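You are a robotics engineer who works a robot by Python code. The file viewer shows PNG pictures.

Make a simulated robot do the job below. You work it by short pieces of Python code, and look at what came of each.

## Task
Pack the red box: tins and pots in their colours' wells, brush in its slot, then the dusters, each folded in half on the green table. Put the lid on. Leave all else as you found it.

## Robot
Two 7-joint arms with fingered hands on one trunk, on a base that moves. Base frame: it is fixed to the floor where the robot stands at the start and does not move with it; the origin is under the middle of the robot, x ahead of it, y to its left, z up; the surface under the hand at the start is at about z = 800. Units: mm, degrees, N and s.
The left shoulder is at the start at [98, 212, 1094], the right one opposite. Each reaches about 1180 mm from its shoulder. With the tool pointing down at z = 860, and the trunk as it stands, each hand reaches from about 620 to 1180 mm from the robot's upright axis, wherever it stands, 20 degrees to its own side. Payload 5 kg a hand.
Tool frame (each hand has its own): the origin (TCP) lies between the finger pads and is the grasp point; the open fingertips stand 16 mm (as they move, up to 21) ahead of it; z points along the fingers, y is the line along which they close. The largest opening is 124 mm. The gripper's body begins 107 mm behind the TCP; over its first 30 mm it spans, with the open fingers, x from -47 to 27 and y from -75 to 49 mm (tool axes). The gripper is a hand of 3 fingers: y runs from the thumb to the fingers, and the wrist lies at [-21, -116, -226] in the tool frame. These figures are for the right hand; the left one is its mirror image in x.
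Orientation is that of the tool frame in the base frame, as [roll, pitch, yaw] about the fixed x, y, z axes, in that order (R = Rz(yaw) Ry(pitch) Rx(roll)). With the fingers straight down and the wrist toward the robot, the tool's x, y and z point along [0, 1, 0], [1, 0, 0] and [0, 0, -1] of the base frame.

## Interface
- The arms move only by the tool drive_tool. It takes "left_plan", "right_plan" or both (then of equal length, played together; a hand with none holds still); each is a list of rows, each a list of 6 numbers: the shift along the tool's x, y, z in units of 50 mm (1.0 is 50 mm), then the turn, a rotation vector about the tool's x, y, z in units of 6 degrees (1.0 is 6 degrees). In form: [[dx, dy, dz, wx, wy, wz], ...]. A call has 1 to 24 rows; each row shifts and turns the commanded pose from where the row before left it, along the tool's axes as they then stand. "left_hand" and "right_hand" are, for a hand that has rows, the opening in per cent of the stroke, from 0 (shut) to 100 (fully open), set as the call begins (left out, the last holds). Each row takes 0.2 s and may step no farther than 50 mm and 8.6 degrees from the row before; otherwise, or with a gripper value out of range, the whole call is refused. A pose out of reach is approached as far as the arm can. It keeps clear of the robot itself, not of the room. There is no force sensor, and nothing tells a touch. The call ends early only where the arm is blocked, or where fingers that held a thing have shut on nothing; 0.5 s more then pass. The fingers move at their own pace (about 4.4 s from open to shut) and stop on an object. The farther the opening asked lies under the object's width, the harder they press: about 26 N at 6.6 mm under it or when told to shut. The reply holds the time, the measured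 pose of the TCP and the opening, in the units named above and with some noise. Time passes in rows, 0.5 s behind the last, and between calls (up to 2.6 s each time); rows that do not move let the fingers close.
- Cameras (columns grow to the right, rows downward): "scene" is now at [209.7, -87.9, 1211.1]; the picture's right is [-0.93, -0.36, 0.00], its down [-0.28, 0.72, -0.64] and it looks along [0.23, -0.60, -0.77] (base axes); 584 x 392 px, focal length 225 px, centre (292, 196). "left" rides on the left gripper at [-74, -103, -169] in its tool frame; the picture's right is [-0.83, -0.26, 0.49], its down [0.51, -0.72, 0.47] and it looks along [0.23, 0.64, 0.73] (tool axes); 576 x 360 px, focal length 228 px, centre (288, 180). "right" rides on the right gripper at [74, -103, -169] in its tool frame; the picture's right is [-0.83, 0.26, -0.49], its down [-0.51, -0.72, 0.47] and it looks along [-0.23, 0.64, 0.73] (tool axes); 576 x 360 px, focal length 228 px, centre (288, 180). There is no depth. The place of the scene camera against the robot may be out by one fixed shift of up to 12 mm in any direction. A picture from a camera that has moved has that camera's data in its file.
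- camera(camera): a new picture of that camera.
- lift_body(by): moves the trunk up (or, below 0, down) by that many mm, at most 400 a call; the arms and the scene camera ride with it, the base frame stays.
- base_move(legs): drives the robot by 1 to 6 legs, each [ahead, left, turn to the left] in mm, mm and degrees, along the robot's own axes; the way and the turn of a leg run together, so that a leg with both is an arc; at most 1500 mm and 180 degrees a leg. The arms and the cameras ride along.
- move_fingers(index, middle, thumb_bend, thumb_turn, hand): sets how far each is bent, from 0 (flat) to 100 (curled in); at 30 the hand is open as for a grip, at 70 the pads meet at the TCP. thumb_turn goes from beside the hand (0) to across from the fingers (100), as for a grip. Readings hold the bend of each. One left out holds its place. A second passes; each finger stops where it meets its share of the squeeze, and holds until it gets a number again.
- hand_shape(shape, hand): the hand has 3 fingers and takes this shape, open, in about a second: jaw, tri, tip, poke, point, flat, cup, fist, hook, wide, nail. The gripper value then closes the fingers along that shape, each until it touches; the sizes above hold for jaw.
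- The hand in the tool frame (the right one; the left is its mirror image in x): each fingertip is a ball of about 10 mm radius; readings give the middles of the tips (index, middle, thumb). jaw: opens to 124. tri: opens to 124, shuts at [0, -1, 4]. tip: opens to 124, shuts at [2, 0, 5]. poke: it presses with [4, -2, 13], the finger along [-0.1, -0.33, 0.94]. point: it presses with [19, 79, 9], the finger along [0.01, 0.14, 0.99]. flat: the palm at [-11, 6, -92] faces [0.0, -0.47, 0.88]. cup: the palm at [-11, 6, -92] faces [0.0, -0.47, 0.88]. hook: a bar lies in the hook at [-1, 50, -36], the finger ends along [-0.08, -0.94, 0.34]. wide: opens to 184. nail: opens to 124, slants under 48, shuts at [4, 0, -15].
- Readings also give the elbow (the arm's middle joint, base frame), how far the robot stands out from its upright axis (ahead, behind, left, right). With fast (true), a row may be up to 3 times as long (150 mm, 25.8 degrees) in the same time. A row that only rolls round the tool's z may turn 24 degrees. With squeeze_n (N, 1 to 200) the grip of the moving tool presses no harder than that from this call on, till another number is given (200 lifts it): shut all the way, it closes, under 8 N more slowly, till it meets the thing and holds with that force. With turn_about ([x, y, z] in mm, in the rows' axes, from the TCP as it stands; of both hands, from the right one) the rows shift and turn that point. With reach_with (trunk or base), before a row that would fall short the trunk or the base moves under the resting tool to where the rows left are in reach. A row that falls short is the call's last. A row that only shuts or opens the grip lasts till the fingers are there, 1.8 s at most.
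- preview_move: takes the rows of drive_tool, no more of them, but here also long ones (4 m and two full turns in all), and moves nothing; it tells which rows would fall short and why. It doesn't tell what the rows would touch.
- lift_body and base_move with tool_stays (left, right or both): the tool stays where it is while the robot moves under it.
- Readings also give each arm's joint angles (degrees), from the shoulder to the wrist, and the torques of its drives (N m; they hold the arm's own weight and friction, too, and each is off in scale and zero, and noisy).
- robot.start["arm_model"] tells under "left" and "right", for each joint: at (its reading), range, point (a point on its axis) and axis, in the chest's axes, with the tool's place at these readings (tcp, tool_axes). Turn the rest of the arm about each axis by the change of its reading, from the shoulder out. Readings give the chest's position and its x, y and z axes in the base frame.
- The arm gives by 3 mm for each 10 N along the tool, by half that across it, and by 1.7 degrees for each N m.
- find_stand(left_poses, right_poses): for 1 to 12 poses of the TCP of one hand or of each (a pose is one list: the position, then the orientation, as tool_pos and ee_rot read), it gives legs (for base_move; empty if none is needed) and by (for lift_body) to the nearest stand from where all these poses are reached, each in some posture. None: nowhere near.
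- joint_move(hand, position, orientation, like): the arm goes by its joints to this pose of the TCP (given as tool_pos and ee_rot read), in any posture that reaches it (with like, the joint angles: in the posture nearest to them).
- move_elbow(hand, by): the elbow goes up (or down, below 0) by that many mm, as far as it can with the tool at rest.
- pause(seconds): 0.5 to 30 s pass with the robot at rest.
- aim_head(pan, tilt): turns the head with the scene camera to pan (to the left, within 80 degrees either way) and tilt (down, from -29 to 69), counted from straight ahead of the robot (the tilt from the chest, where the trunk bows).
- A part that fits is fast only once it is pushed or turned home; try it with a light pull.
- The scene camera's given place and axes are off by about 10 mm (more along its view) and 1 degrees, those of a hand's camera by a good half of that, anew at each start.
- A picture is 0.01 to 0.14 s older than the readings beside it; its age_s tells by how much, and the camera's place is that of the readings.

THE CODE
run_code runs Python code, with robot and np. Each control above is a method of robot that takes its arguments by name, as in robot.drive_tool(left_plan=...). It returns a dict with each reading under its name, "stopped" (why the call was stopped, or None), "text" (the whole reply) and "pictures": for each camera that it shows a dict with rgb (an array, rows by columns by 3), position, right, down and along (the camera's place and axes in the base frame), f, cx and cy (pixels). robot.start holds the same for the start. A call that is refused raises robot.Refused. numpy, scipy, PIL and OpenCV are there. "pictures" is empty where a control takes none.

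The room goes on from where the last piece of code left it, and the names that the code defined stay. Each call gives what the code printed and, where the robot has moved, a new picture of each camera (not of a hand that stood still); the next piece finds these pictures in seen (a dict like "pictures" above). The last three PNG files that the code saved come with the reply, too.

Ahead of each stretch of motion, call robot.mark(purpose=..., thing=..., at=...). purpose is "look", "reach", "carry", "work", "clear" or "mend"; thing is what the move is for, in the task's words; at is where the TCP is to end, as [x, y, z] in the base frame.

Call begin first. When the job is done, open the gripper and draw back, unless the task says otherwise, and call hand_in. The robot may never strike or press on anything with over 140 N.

Request:
begin()

```text
The code runs in /workdir/runs/start0.
t: 0.0
left_tool_pos: [721.4, -79.4, 1030.1]
left_ee_rot: [179.9, 0.2, 89.9]
left_grip_width: 123.8
left_shape: jaw
left_bend: [30.0, 30.0, 30.0, 97.0]
left_fingertips: [[-9.3, 71.4, 4.1], [16.1, 72.6, 5.6], [0.4, -72.1, 2.1]]
left_joint angles: [132.2, 23.4, -77.1, 108.4, 63.3, -97.9, 79.9]
left_joint torques: [40.9, 0.22, 19.24, 2.72, -1.13, 0.1, 0.45]
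left_elbow: [546.9, 370.0, 1151.9]
right_tool_pos: [104.8, -733.8, 1042.3]
right_ee_rot: [180.0, -0.2, 90.3]
right_grip_width: 123.8
right_shape: jaw
right_bend: [30.0, 30.0, 30.0, 97.0]
right_fingertips: [[8.7, 71.4, 4.2], [-15.5, 71.8, 4.3], [-0.5, -71.6, 2.0]]
right_joint angles: [-42.9, 32.7, 114.6, 110.8, 113.8, -91.5, -31.7]
right_joint torques: [-26.78, 3.83, 12.91, -0.73, 0.69, 1.08, -0.01]
right_elbow: [-283.0, -498.0, 1033.0]
trunk travel left (down, up): [-282.0, 281.0]
robot x, y, heading: [-1.5, -3.2, 0.2]
stands out: [820.0, 380.0, 450.0, 810.0]
chest position: [81.1, 0.0, 1105.2]
chest axes: [[0.811, 0.0001, -0.585], [-0.0001, 1.0, 0.0], [0.585, 0.0001, 0.811]]
head pan, tilt: [-68.9, 50.1]
at 0 s; pictures: scene, right, left
```

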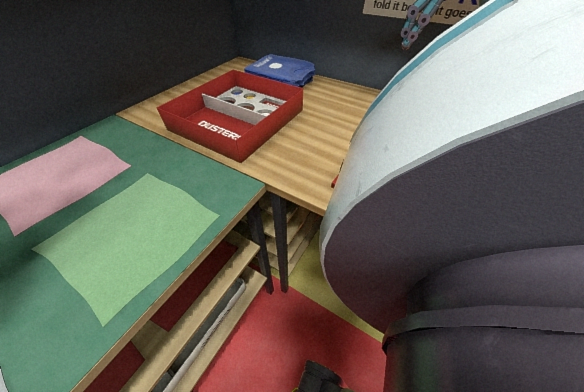

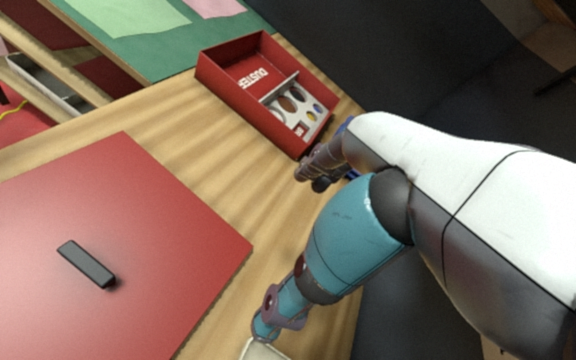

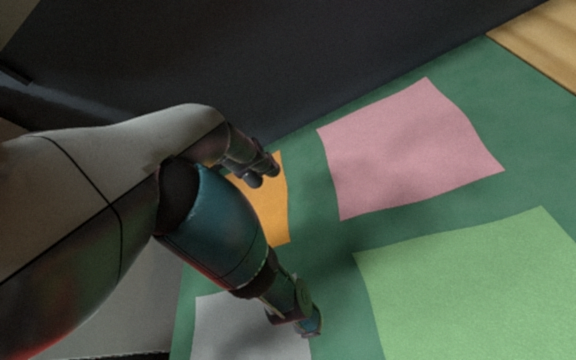

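```python
import numpy as np, cv2, json
from PIL import Image
print(robot.start.keys())
print(robot.start['text'])
for k,v in robot.start['pictures'].items():
    print(k,{a:(b if a!='rgb' else b.shape) for a,b in v.items()})
print(robot.start['arm_model'])
print([m for m in dir(robot) if not m.startswith('_')])
def save(p,name,s=2.5,crop=None):
    im=p['rgb']
    if crop: im=im[crop[1]:crop[3],crop[0]:crop[2]]
    im=cv2.resize(im,None,fx=s,fy=s,interpolation=cv2.INTER_CUBIC)
    Image.fromarray(im).save(name)
for k,v in robot.start['pictures'].items(): save(v,k+'.png')
```

```text
dict_keys(['stopped', 'text', 't', 'left_tool_pos', 'left_ee_rot', 'left_grip_width', 'left_shape', 'left_bend', 'left_fingertips', 'left_joint angles', 'left_joint torques', 'left_elbow', 'right_tool_pos', 'right_ee_rot', 'right_grip_width', 'right_shape', 'right_bend', 'right_fingertips', 'right_joint angles', 'right_joint torques', 'right_elbow', 'trunk travel left (down, up)', 'robot x, y, heading', 'stands out', 'chest position', 'chest axes', 'head pan, tilt', 'pictures', 'arm_model'])
t: 0.0
left_tool_pos: [721.4, -79.4, 1030.1]
left_ee_rot: [179.9, 0.2, 89.9]
left_grip_width: 123.8
left_shape: jaw
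left_bend: [30.0, 30.0, 30.0, 97.0]
left_fingertips: [[-9.3, 71.4, 4.1], [16.1, 72.6, 5.6], [0.4, -72.1, 2.1]]
left_joint angles: [132.2, 23.4, -77.1, 108.4, 63.3, -97.9, 79.9]
left_joint torques: [40.9, 0.22, 19.24, 2.72, -1.13, 0.1, 0.45]
left_elbow: [546.9, 370.0, 1151.9]
right_tool_pos: [104.8, -733.8, 1042.3]
right_ee_rot: [180.0, -0.2, 90.3]
right_grip_width: 123.8
right_shape: jaw
right_bend: [30.0, 30.0, 30.0, 97.0]
right_fingertips: [[8.7, 71.4, 4.2], [-15.5, 71.8, 4.3], [-0.5, -71.6, 2.0]]
right_joint angles: [-42.9, 32.7, 114.6, 110.8, 113.8, -91.5, -31.7]
right_joint torques: [-26.78, 3.83, 12.91, -0.73, 0.69, 1.08, -0.01]
right_elbow: [-283.0, -498.0, 1033.0]
trunk travel left (down, up): [-282.0, 281.0]
robot x, y, heading: [-1.5, -3.2, 0.2]
stands out: [820.0, 380.0, 450.0, 810.0]
chest position: [81.1, 0.0, 1105.2]
chest axes: [[0.811, 0.0001, -0.585], [-0.0001, 1.0, 0.0], [0.585, 0.0001, 0.811]]
head pan, tilt: [-68.9, 50.1]
scene {'position': array([ 209.7,  -87.9, 1211.1]), 'right': array([-0.933 , -0.3598,  0.    ]), 'down': array([-0.2762,  0.7162, -0.641 ]), 'along': array([ 0.2306, -0.5981, -0.7676]), 'f': 225.4, 'cx': 292.0, 'cy': 196.0, 'age_s': 0.022, 'rgb': (392, 584, 3)}
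right {'position': array([   1.8, -661.1, 1211.8]), 'right': array([ 0.2667, -0.8308,  0.4885]), 'down': array([-0.719 , -0.5091, -0.4732]), 'along': array([ 0.6419, -0.2251, -0.733 ]), 'f': 227.7, 'cx': 288.0, 'cy': 180.0, 'age_s': 0.023, 'rgb': (360, 576, 3)}
left {'position': array([ 618. , -152.9, 1199. ]), 'right': array([-0.2635, -0.8307, -0.4904]), 'down': array([-0.7196,  0.5078, -0.4736]), 'along': array([ 0.6423,  0.2281, -0.7317]), 'f': 227.7, 'cx': 288.0, 'cy': 180.0, 'age_s': 0.048, 'rgb': (360, 576, 3)}
{'left': {'at': [132.24, 23.43, -77.15, 108.44, 63.28, -97.92, 79.88], 'range': [[-66.0, 170.0], [-23.0, 147.0], [-147.0, 147.0], [2.0, 144.0], [-164.0, 164.0], [-115.0, 115.0], [-172.0, 172.0]], 'point': [[20.0, 127.9, 0.0], [20.0, 211.7, 0.0], [117.5, 268.8, 88.5], [349.9, 369.8, 310.4], [362.6, 235.5, 365.7], [337.3, -57.1, 428.2], [389.8, -57.4, 412.0]], 'axis': [[0.0, -1.0, 0.0], [-0.6723, 0.0, 0.7403], [-0.6793, -0.3976, -0.6169], [0.7209, -0.2041, -0.6623], [0.0845, 0.9744, -0.2083], [-0.2902, -0.1759, -0.9407], [-0.9558, 0.0044, 0.294]], 'slides': [False, False, False, False, False, False, False], 'tcp': [563.2, -79.6, 313.5], 'tool_axes': [[0.0042, 1.0, -0.0015], [0.81, -0.0025, 0.5864], [0.5864, -0.0036, -0.81]]}, 'right': {'at': [-42.87, 32.72, 114.6, 110.79, 113.78, -91.46, -31.7], 'range': [[-66.0, 170.0], [-23.0, 147.0], [-147.0, 147.0], [2.0, 144.0], [-164.0, 164.0], [-115.0, 115.0], [-172.0, 172.0]], 'point': [[20.0, -128.0, 0.0], [20.0, -211.7, 0.0], [-62.2, -289.3, -88.5], [-252.8, -497.8, -271.9], [-239.1, -599.6, -168.5], [-169.8, -756.8, 77.9], [-117.3, -756.4, 61.6]], 'axis': [[0.0, -1.0, 0.0], [-0.7329, 0.0, 0.6804], [-0.5724, -0.5405, -0.6166], [-0.8194, 0.3502, 0.4538], [0.2306, -0.5234, 0.8203], [-0.1497, -0.8521, -0.5015], [0.9553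, 0.0061, -0.2957]], 'slides': [False, False, False, False, False, False, False], 'tcp': [55.9, -734.0, -37.3], 'tool_axes': [[-0.0066, 1.0, -0.0005], [0.811, 0.0056, 0.585], [0.585, 0.0035, -0.811]]}}
['Refused', 'start']
at 0 s; pictures: scene.png, right.png, left.png
```

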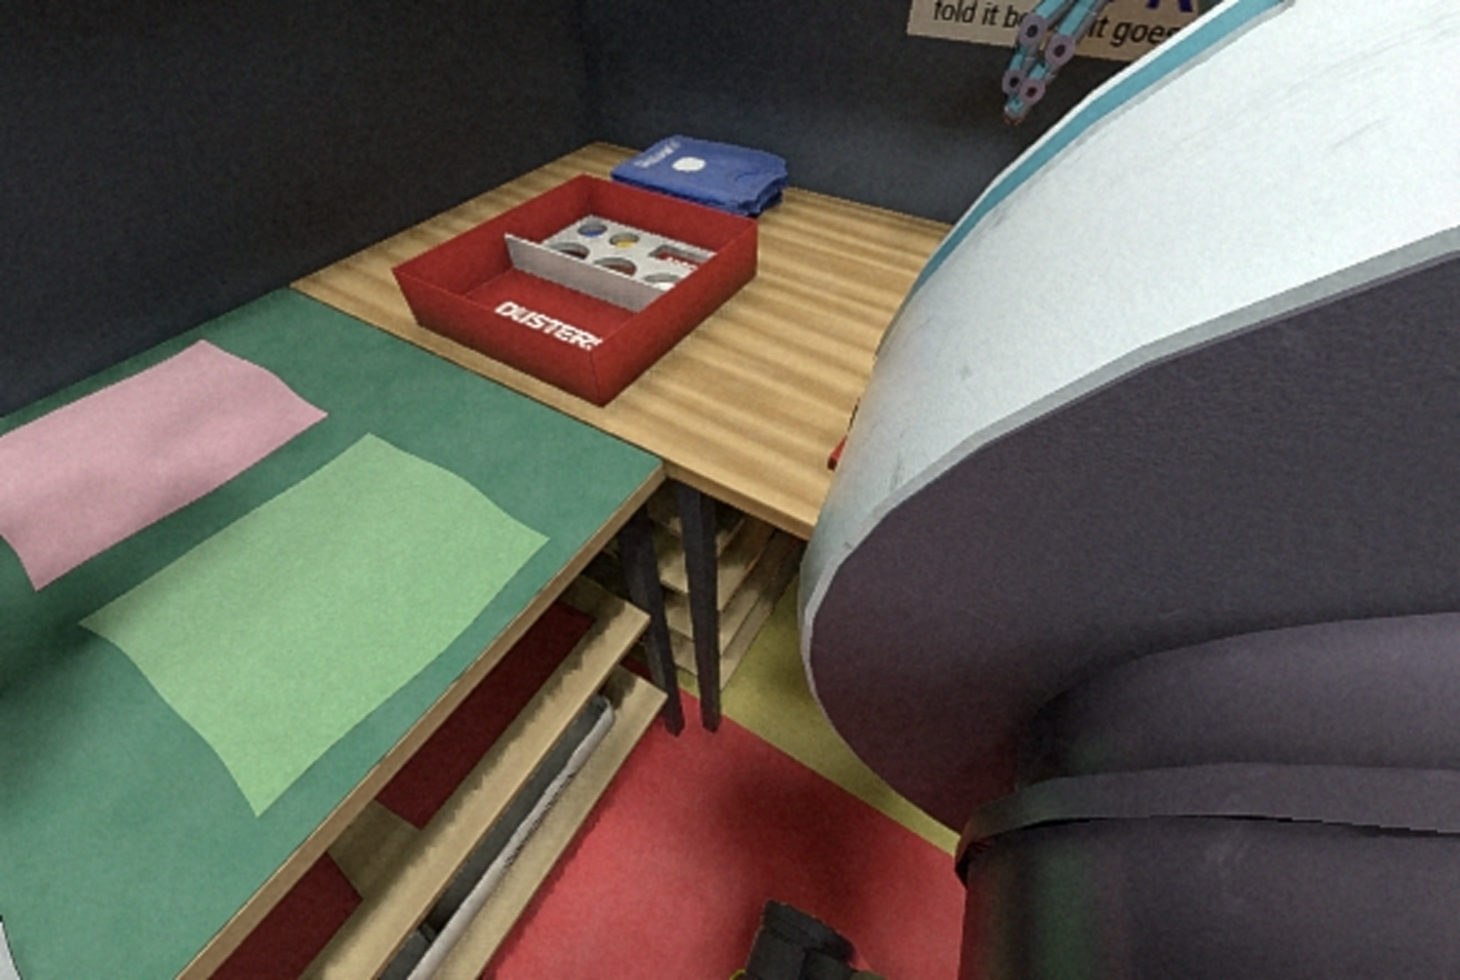

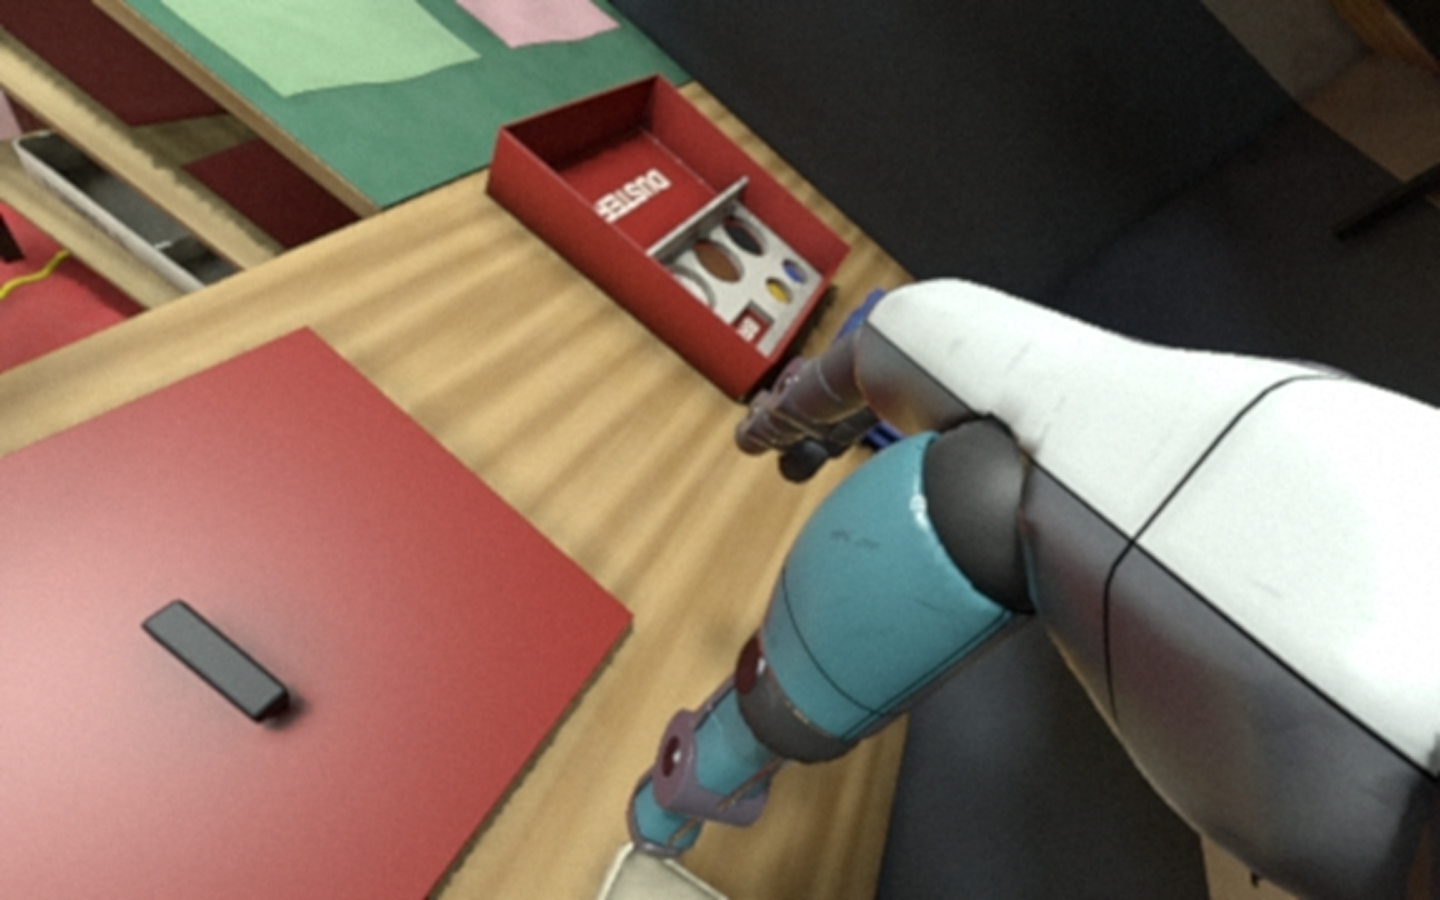

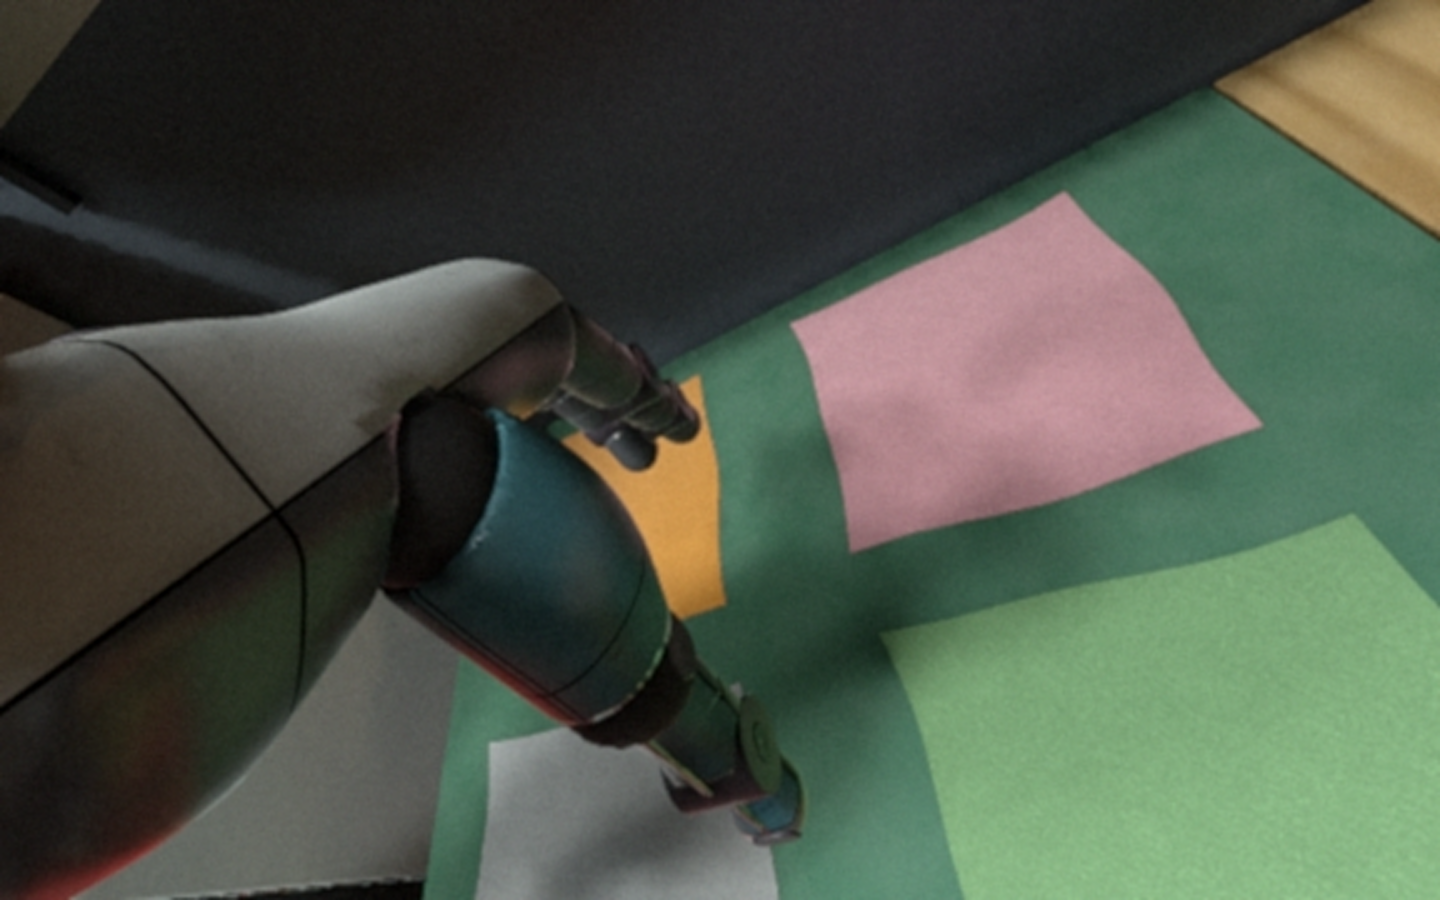

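```python
from scipy.spatial.transform import Rotation as Rot
def ray(p,u,v):
    d=np.array(p['along'])+np.array(p['right'])*(u-p['cx'])/p['f']+np.array(p['down'])*(v-p['cy'])/p['f']
    return d/np.linalg.norm(d)
def hit(p,u,v,z):
    d=ray(p,u,v); o=np.array(p['position']); return o+d*(z-o[2])/d[2]
def proj(p,X):
    d=np.array(X,float)-p['position']; z=d@p['along']
    return np.array([p['cx']+p['f']*(d@p['right'])/z,p['cy']+p['f']*(d@p['down'])/z])
def tri(obs):
    A=np.zeros((3,3));b=np.zeros(3)
    for p,u,v in obs:
        d=ray(p,u,v);M=np.eye(3)-np.outer(d,d);A+=M;b+=M@p['position']
    X=np.linalg.solve(A,b)
    return X,[round(float(np.linalg.norm(proj(p,X)-[u,v])),1) for p,u,v in obs]
def cam(name):
    r=robot.camera(camera=name); return r['pictures'][name]
np.set_printoptions(precision=1,suppress=True)
P={}
P['s0']=robot.start['pictures']['scene'];P['r0']=robot.start['pictures']['right'];P['l0']=robot.start['pictures']['left']
robot.mark(purpose='look',thing='green table and dusters',at=[721,-79,1030])
r=robot.aim_head(pan=0,tilt=40)
print(r['text'])
P['s1']=cam('scene'); save(P['s1'],'a.png')
print({a:b for a,b in P['s1'].items() if a!='rgb'})
```

```text
t: 1.8
left_tool_pos: [721.4, -79.4, 1030.1]
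left_ee_rot: [179.9, 0.2, 89.9]
left_grip_width: 123.8
left_shape: jaw
left_bend: [30.0, 30.0, 30.0, 97.0]
left_fingertips: [[-9.3, 71.4, 4.1], [16.1, 72.6, 5.6], [0.4, -72.1, 2.1]]
left_joint angles: [132.2, 23.4, -77.1, 108.4, 63.3, -97.9, 79.9]
left_joint torques: [40.78, 1.23, 19.77, 3.08, -1.34, 0.12, 0.41]
left_elbow: [546.9, 370.0, 1151.9]
right_tool_pos: [104.8, -733.8, 1042.3]
right_ee_rot: [180.0, -0.2, 90.3]
right_grip_width: 123.8
right_shape: jaw
right_bend: [30.0, 30.0, 30.0, 97.0]
right_fingertips: [[8.7, 71.4, 4.2], [-15.5, 71.8, 4.3], [-0.5, -71.6, 2.0]]
right_joint angles: [-42.9, 32.7, 114.6, 110.8, 113.8, -91.5, -31.7]
right_joint torques: [-27.52, 4.02, 13.31, -0.63, 0.63, 1.01, 0.05]
right_elbow: [-283.0, -498.0, 1033.0]
trunk travel left (down, up): [-282.0, 281.0]
robot x, y, heading: [-1.5, -3.2, 0.2]
stands out: [820.0, 380.0, 450.0, 810.0]
chest position: [81.1, 0.0, 1105.2]
chest axes: [[0.811, 0.0001, -0.585], [-0.0001, 1.0, 0.0], [0.585, 0.0001, 0.811]]
head pan, tilt: [0.0, 40.0]
{'position': array([ 281.6,    0. , 1228.9]), 'right': array([-0., -1.,  0.]), 'down': array([-0.6,  0. , -0.8]), 'along': array([ 0.8, -0. , -0.6]), 'f': 225.4, 'cx': 292.0, 'cy': 196.0, 'age_s': 0.048}
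at 2 s; pictures: scene, a.png
```

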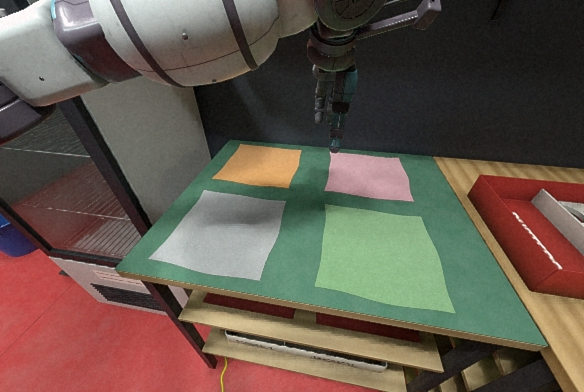

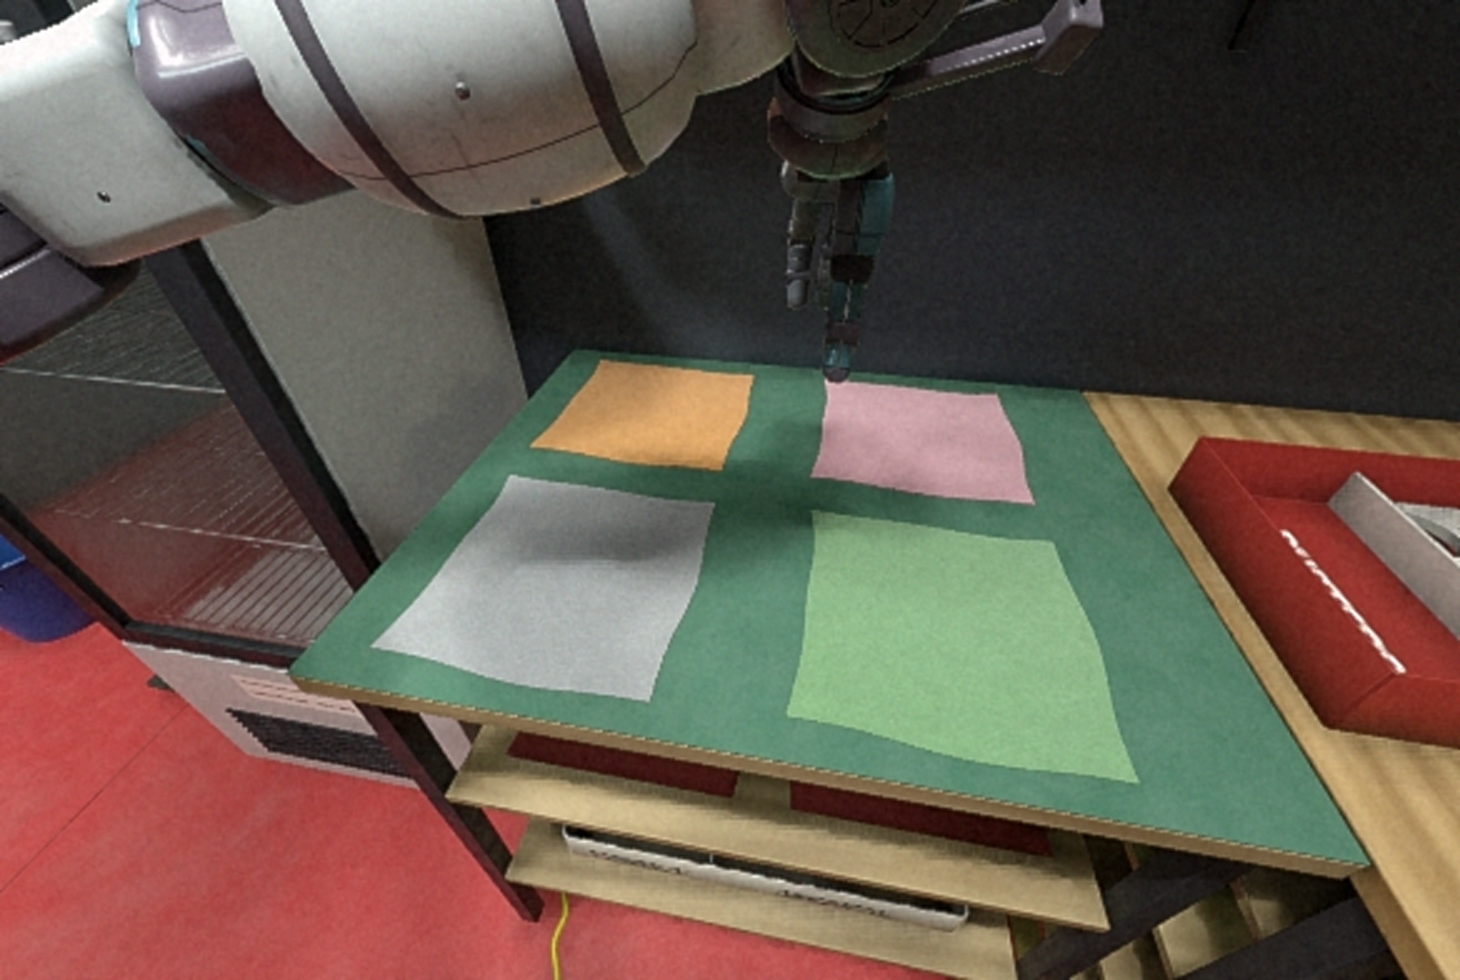

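```python
def S(k,u,v,s=2.5): return (P[k],(u+.5)/s-.5,(v+.5)/s-.5)
pts={
'green NR':[S('s0',546,540),S('s1',1138,783),S('r0',287,96)],
'green NL':[S('s0',258,816),S('s1',788,715)],
'green FR':[S('s0',368,434),S('s1',1053,543),S('l0',1353,514),S('r0',480,58)],
'green FL':[S('s0',80,624),S('s1',814,511),S('l0',880,634)],
'pink NR':[S('s0',328,414),S('s1',1034,504),S('l0',1263,425),S('r0',512,47)],
'pink FR':[S('s0',203,340),S('s1',997,395),S('l0',1064,191),S('r0',619,26)],
'pink NL':[S('s0',37,590),S('s1',812,477),S('l0',851,552)],
'table corner':[S('s0',663,462),S('s1',1368,864),S('r0',381,208)],
'table far':[S('s0',291,286),S('s1',1083,392),S('l0',1214,86)],
'box top near':[S('s0',594,372),S('r0',500,128)],
'box top far':[S('s0',392,270),S('s1',1200,437),S('r0',658,75)],
'box top far2':[S('s0',583,175),S('r0',850,247)],
'box bot near':[S('s0',603,405),S('r0',487,188),S('s1',1325,728)],
}
for k,o in pts.items(): print(k,*tri(o))
for nm,u,v in [('lid1',307,326),('lid2',633,617),('lidedge',425,898),('lidedge2',0,457),('h1',143,626),('h2',180,601),('h3',288,690),('h4',256,719),('tray',630,845),('tedge',905,720),('tedge',878,898),('tfront',0,372)]:
    print(nm,hit(*S('r0',u,v),810))
for nm,u,v in [('tNL',290,675),('tFL',573,350),('oFL',601,361),('oFR',752,375),('oNL',531,446),('oNR',721,470),('gFL',510,476),('gFR',714,503),('gNL',372,648),('gNR',650,700)]:
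    print(nm,hit(*S('s1',u,v),800))
```

```text
green NR [ 457.6 -293.5  803.2] [2.3, 1.1, 2.8]
green NL [507.1 -45.9 812.8] [1.2, 0.9]
green FR [ 698.8 -339.9  803.9] [2.4, 0.9, 2.8, 2.8]
green FL [745.2 -92.8 813. ] [1.0, 0.7, 0.2]
pink NR [ 760.6 -346.7  804.5] [2.1, 1.0, 2.3, 2.3]
pink FR [1009.2 -394.4  802.9] [1.4, 0.4, 2.5, 2.0]
pink NL [807.3 -99.1 812.4] [1.7, 1.1, 0.2]
table corner [ 405.2 -416.9  800.7] [1.4, 2.3, 3.1]
table far [1030.6 -535.6  796.3] [0.1, 0.8, 1.6]
box top near [ 498.5 -456.4  863.2] [1.9, 1.9]
box top far [ 791.5 -515.6  873.7] [1.3, 1.2, 2.1]
box top far2 [ 730.4 -836.9  870.8] [0.8, 0.8]
box bot near [ 497.8 -461.8  806.5] [1.5, 1.7, 0.4]
lid1 [ 249. -461.  810.]
lid2 [ 167.7 -765.4  810. ]
lidedge [ -16.4 -718.3  810. ]
lidedge2 [  89.6 -417.9  810. ]
h1 [  45.6 -526.2  810. ]
h2 [  62.2 -530.5  810. ]
h3 [  44.  -601.7  810. ]
h4 [  27.1 -597.8  810. ]
tray [  37.6 -818.2  810. ]
tedge [  197.1 -1030.8   810. ]
tedge [   64.2 -1015.2   810. ]
tfront [ 127.9 -380.8  810. ]
tNL [548.6 375.5 800. ]
tFL [1161.9  265.6  800. ]
oFL [1122.2  211.4  800. ]
oFR [1075.   -33.6  800. ]
oNL [883.9 261.  800. ]
oNR [832.7  11.9 800. ]
gFL [820.9 269.6 800. ]
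gFR [770.7  19.1 800. ]
gNL [575.5 318.7 800. ]
gNR [525.5  66.2 800. ]
at 2 s; pictures: none, as the robot has not moved
```

```python
for nm,u,v,z in [('wheel',770,902,150),('wheel',770,902,250),('wheel',850,940,150),('wheel',740,975,100),('leg1',675,737,0),('leg2',712,732,0),('mat',960,835,0),('shelf',668,700,300),('tedge',815,535,800)]:
    print(nm,hit(*S('s0',u,v),z))
AM=robot.start['arm_model']
def fk_chest(h,q):
    m=AM[h]; R=np.eye(3); t=np.zeros(3); pts=[];axs=[]
    for i in range(7):
        a=np.array(m['axis'][i]);a=a/np.linalg.norm(a);p=np.array(m['point'][i])
        pts.append(R@p+t);axs.append(R@a)
        Ri=Rot.from_rotvec(a*np.radians(q[i]-m['at'][i])).as_matrix()
        t=R@(p-Ri@p)+t; R=R@Ri
    return R@np.array(m['tcp'])+t, R@np.array(m['tool_axes']).T, np.array(pts),np.array(axs)
st=robot.start
Rc=np.array(st['chest axes']).T; pc=np.array(st['chest position'])
for h in ('left','right'):
    p,R,pts,ax=fk_chest(h,st[h+'_joint angles'])
    print(Rc@p+pc,Rot.from_matrix(Rc@R).as_euler('xyz',degrees=True)); print((Rc@pts.T).T+pc)
save(P['s0'],'a.png',5,(240,250,440,392))
save(P['s0'],'b.png',7,(150,50,320,170))
save(P['r0'],'c.png',7,(185,20,355,170))
```

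```text
wheel [ 178.8 -174.2  150. ]
wheel [ 181.7 -166.1  250. ]
wheel [  54.5 -173.6  150. ]
wheel [191.1 -78.2 100. ]
leg1 [ 443.4 -376.3    0. ]
leg2 [ 376.4 -412.8    0. ]
mat [-122.2 -408.6    0. ]
shelf [ 419.8 -352.5  300. ]
tedge [ 244.6 -387.3  800. ]
[ 721.3  -80.  1030. ] [179.9   0.3  89.9]
[[  97.3  127.9 1093.5]
 [  97.3  211.7 1093.5]
 [ 228.2  268.8 1108.1]
 [ 546.5  369.6 1152. ]
 [ 589.2  235.4 1189.5]
 [ 605.3  -57.2 1255.2]
 [ 638.4  -57.5 1211.3]]
[ 104.4 -733.8 1042.2] [-179.9   -0.2   90.3]
[[  97.3 -128.  1093.5]
 [  97.3 -211.7 1093.5]
 [ -21.1 -289.3 1069.9]
 [-283.1 -497.7 1032.8]
 [-211.4 -599.5 1108.6]
 [ -11.  -756.7 1267.7]
 [  22.  -756.3 1223.8]]
at 2 s; pictures: a.png, b.png, c.png
```

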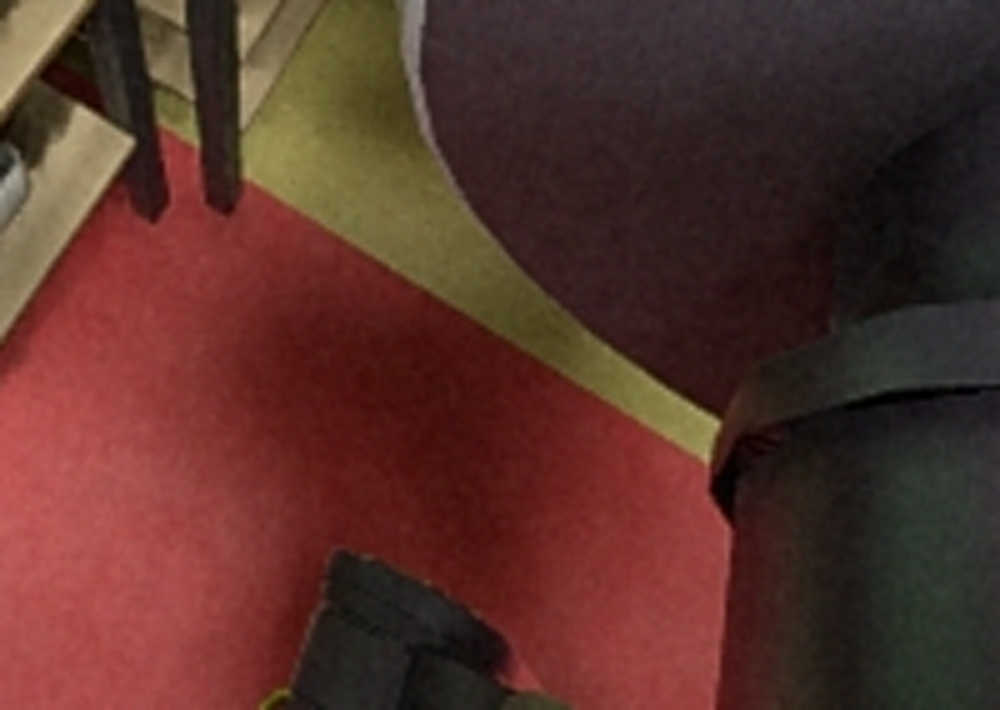

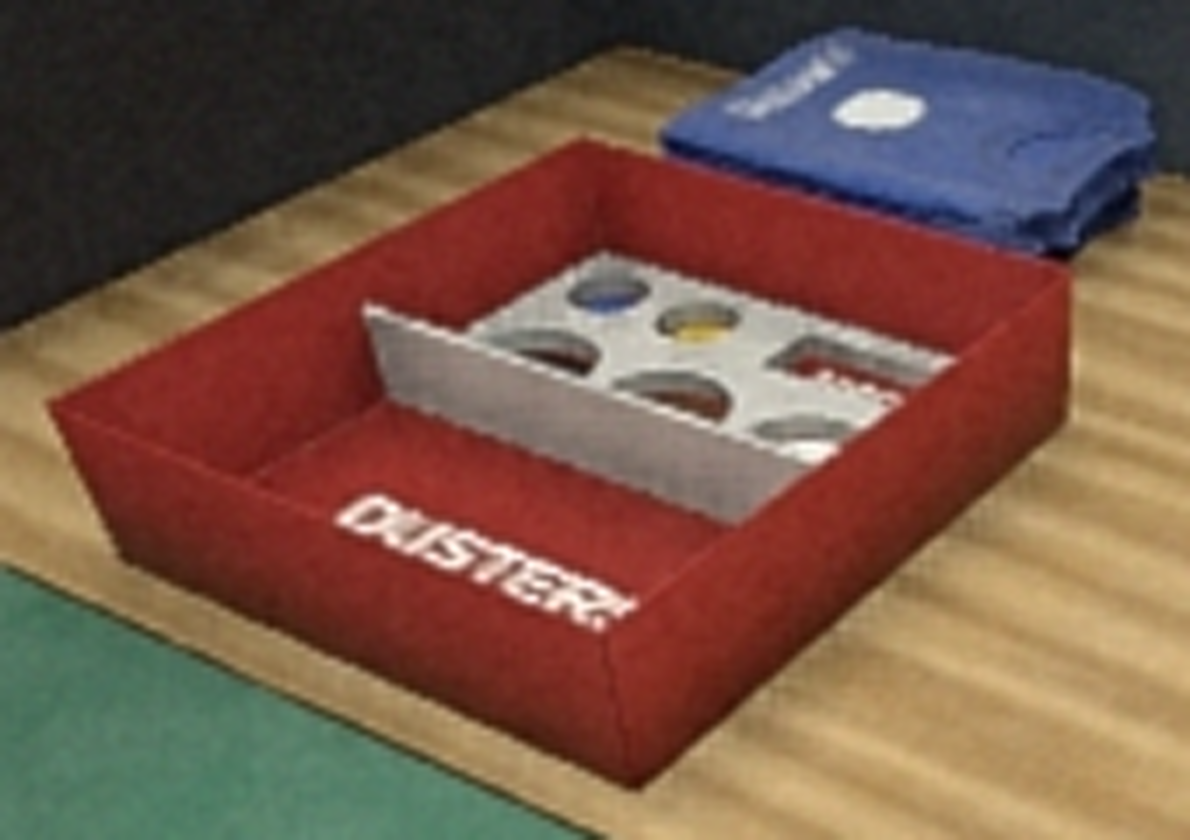

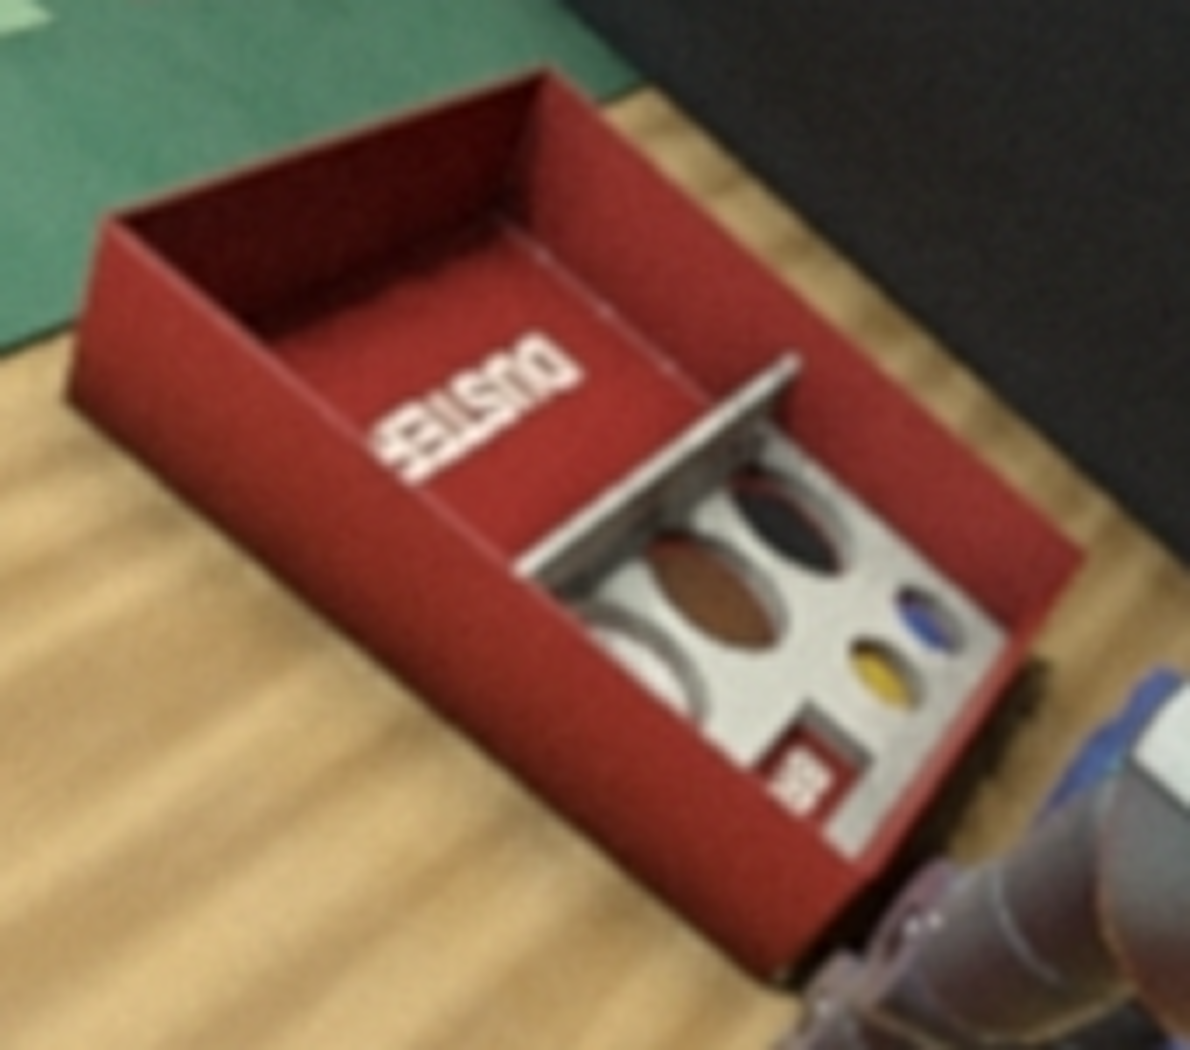

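```python
robot.mark(purpose='reach',thing='tins and pots',at=[105,-734,1042])
r=robot.base_move(legs=[[0,0,-65]],tool_stays='both')
print(r['text'])
r=robot.aim_head(pan=-15,tilt=35)
P['s2']=cam('scene'); save(P['s2'],'a.png')
print({a:b for a,b in P['s2'].items() if a!='rgb'})
```

```text
t: 11.6
left_tool_pos: [718.7, -103.6, 1029.3]
left_ee_rot: [-180.0, 0.4, 87.9]
left_grip_width: 123.8
left_shape: jaw
left_bend: [30.0, 30.0, 30.0, 97.0]
left_fingertips: [[-9.3, 71.4, 4.1], [16.1, 72.6, 5.6], [0.4, -72.1, 2.1]]
left_joint angles: [133.9, 115.6, -69.2, 136.4, 69.9, -105.9, 75.8]
left_joint torques: [-0.05, -4.83, 15.72, 2.31, -1.11, 0.32, 0.38]
left_elbow: [574.0, 330.0, 1081.8]
right_tool_pos: [80.3, -737.4, 1042.0]
right_ee_rot: [-179.9, -0.2, 88.2]
right_grip_width: 123.8
right_shape: jaw
right_bend: [30.0, 30.0, 30.0, 97.0]
right_fingertips: [[8.7, 71.4, 4.2], [-15.5, 71.8, 4.3], [-0.5, -71.6, 2.0]]
right_joint angles: [-49.2, 120.2, 105.0, 104.5, 109.5, -73.0, -18.7]
right_joint torques: [42.57, 0.24, 15.35, -2.12, 0.41, 1.12, 0.06]
right_elbow: [-415.1, -575.0, 1126.9]
trunk travel left (down, up): [-283.0, 281.0]
robot x, y, heading: [-0.7, -0.9, -67.2]
stands out: [770.0, 300.0, 740.0, 700.0]
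chest position: [32.3, -74.9, 1105.2]
chest axes: [[0.318, -0.7462, -0.5849], [0.9199, 0.3922, -0.0002], [0.2295, -0.5379, 0.8111]]
head pan, tilt: [0.0, 40.0]
{'position': array([  84.6, -270.8, 1238.4]), 'right': array([-1. , -0.1,  0. ]), 'down': array([-0.1,  0.6, -0.8]), 'along': array([ 0.1, -0.8, -0.6]), 'f': 225.4, 'cx': 292.0, 'cy': 196.0, 'age_s': 0.035}
at 13 s; pictures: scene, right, left, a.png
```

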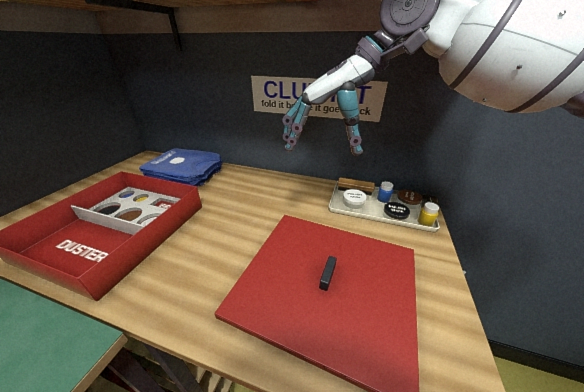

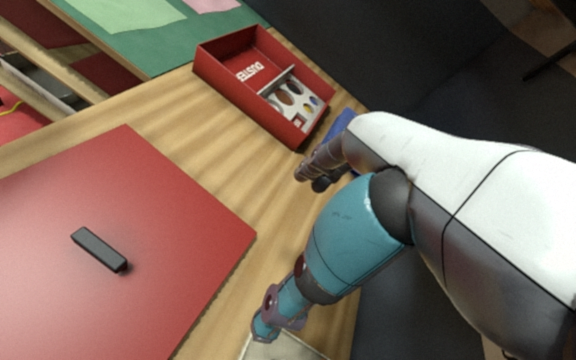

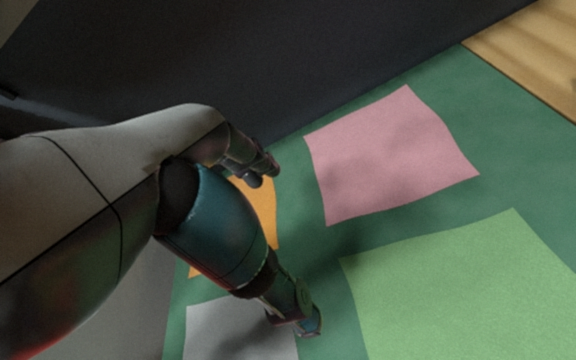

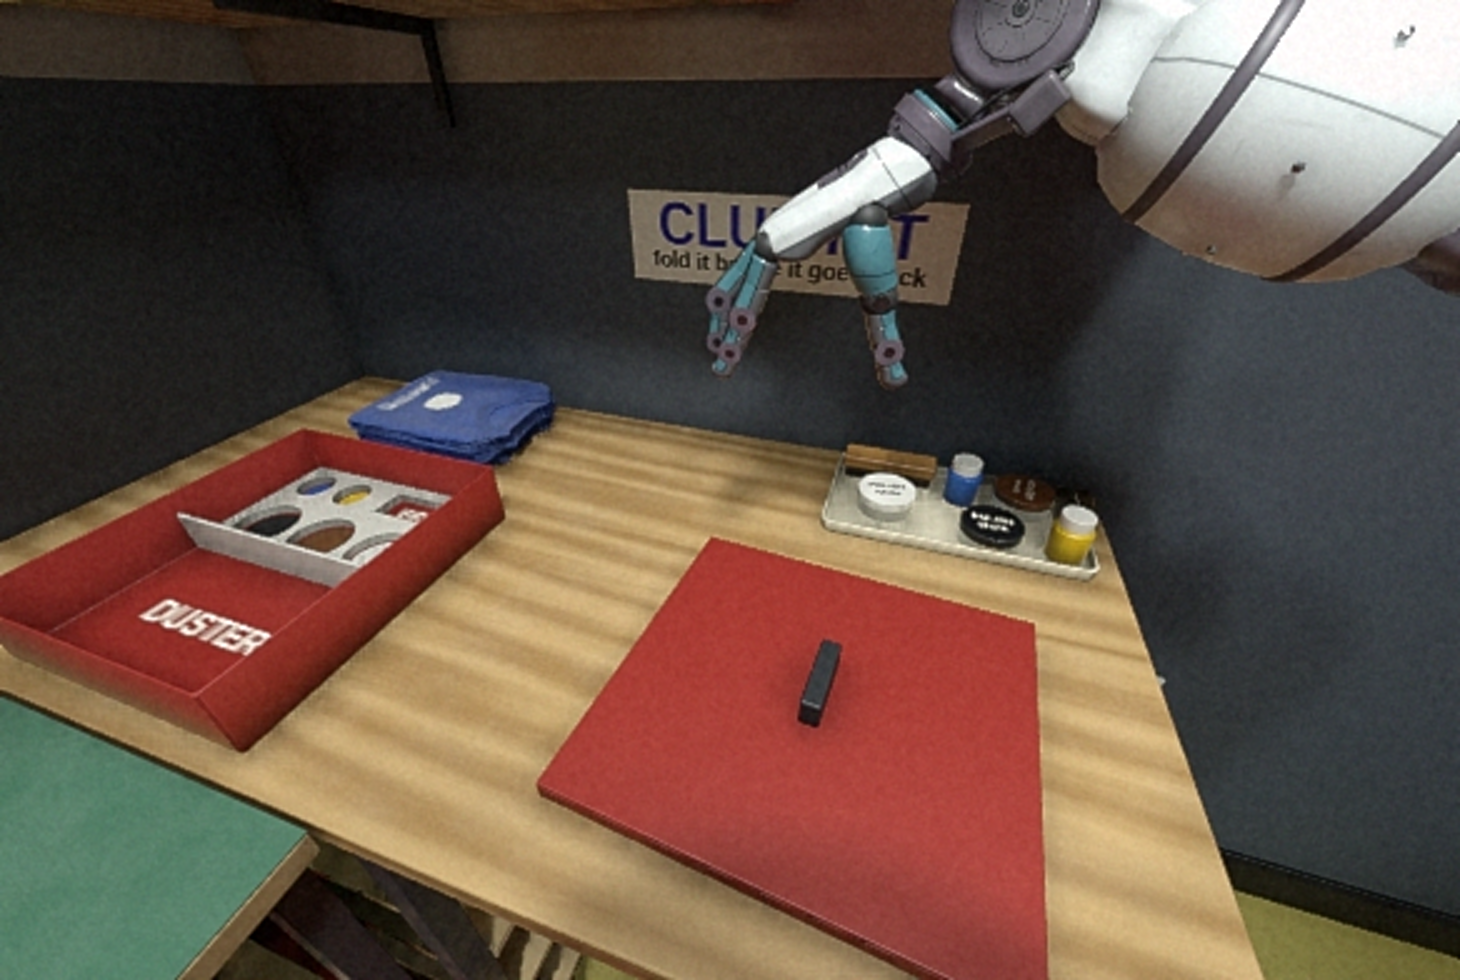

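```python
import time
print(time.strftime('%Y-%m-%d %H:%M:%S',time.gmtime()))
def camavg(name,n=4):
    rs=[robot.camera(camera=name) for i in range(n)]
    ps=[r['pictures'][name] for r in rs]
    p=dict(ps[-1]); p['rgb']=np.round(np.mean([q['rgb'].astype(float) for q in ps],0)).astype(np.uint8)
    for k in ('position','right','down','along'): p[k]=np.mean([q[k] for q in ps],0)
    p['name']=name; p['st']={k:v for k,v in rs[-1].items() if k not in('pictures','text')}
    return p
t0=time.time()
P['s2']=camavg('scene');P['r1']=camavg('right');P['l1']=camavg('left')
print(time.time()-t0,P['s2']['st']['t'],P['l1']['st']['t'])
def zoom(p,name,box,s=8,marks=None,gam=1.0):
    x0,y0,x1,y1=box
    im=p['rgb'][y0:y1,x0:x1]
    if gam!=1: im=(255*(im/255.)**gam).astype(np.uint8)
    im=cv2.resize(im,None,fx=s,fy=s,interpolation=cv2.INTER_CUBIC).copy()
    for x in range((x0+9)//10*10,x1,10):
        X=int((x-x0+.5)*s); cv2.line(im,(X,0),(X,8),(255,255,0),1); 
        if s>=4 or x%50==0: cv2.putText(im,str(x),(X-12,20),0,0.38,(255,255,0),1)
    for y in range((y0+9)//10*10,y1,10):
        Y=int((y-y0+.5)*s); cv2.line(im,(0,Y),(8,Y),(255,255,0),1)
        if s>=4 or y%50==0: cv2.putText(im,str(y),(10,Y+4),0,0.38,(255,255,0),1)
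    if marks is not None:
        for m in marks:
            m=np.array(m)
            if m.ndim==1: cv2.drawMarker(im,(int((m[0]-x0+.5)*s),int((m[1]-y0+.5)*s)),(0,255,255),cv2.MARKER_CROSS,10,1)
            else: cv2.polylines(im,[((m-[x0-.5,y0-.5])*s).round().astype(np.int32)],False,(0,255,0),1,cv2.LINE_AA)
    Image.fromarray(im).save(name)
zoom(P['s2'],'a.png',(320,165,450,240),10,gam=0.8)
zoom(P['s2'],'b.png',(0,160,210,305),6,gam=0.8)
```

```text
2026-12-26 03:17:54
Traceback (most recent call last):
  File "code6", line 13, in <module>
    print(time.time()-t0,P['s2']['st']['t'],P['l1']['st']['t'])
                         ~~~~~~~~~~~~~^^^^^
KeyError: 't'
at 13 s; pictures: none, as the robot has not moved
```

```python
print(P['s2']['st'], robot.camera(camera='scene')['text'])
def zoom(p,name,box,s=8,marks=None,gam=1.0):
    x0,y0,x1,y1=box
    im=p['rgb'][y0:y1,x0:x1]
    if gam!=1: im=(255*(im/255.)**gam).astype(np.uint8)
    im=cv2.resize(im,None,fx=s,fy=s,interpolation=cv2.INTER_CUBIC).copy()
    for x in range((x0+9)//10*10,x1,10):
        X=int((x-x0+.5)*s); cv2.line(im,(X,0),(X,8),(255,255,0),1); 
        if s>=4 or x%50==0: cv2.putText(im,str(x),(X-12,20),0,0.38,(255,255,0),1)
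    for y in range((y0+9)//10*10,y1,10):
        Y=int((y-y0+.5)*s); cv2.line(im,(0,Y),(8,Y),(255,255,0),1)
        if s>=4 or y%50==0: cv2.putText(im,str(y),(10,Y+4),0,0.38,(255,255,0),1)
    if marks is not None:
        for m in marks:
            m=np.array(m)
            if m.ndim==1: cv2.drawMarker(im,(int((m[0]-x0+.5)*s),int((m[1]-y0+.5)*s)),(0,255,255),cv2.MARKER_CROSS,10,1)
            else: cv2.polylines(im,[((m-[x0-.5,y0-.5])*s).round().astype(np.int32)],False,(0,255,0),1,cv2.LINE_AA)
    Image.fromarray(im).save(name)
zoom(P['s2'],'a.png',(320,165,450,240),10,gam=0.8)
zoom(P['s2'],'b.png',(0,160,210,305),6,gam=0.8)
zoom(P['r1'],'c.png',(185,15,345,165),7,gam=0.8)
```

```text
{'stopped': None, 'taken': ''} taken
at 13 s; pictures: a.png, b.png, c.png
```

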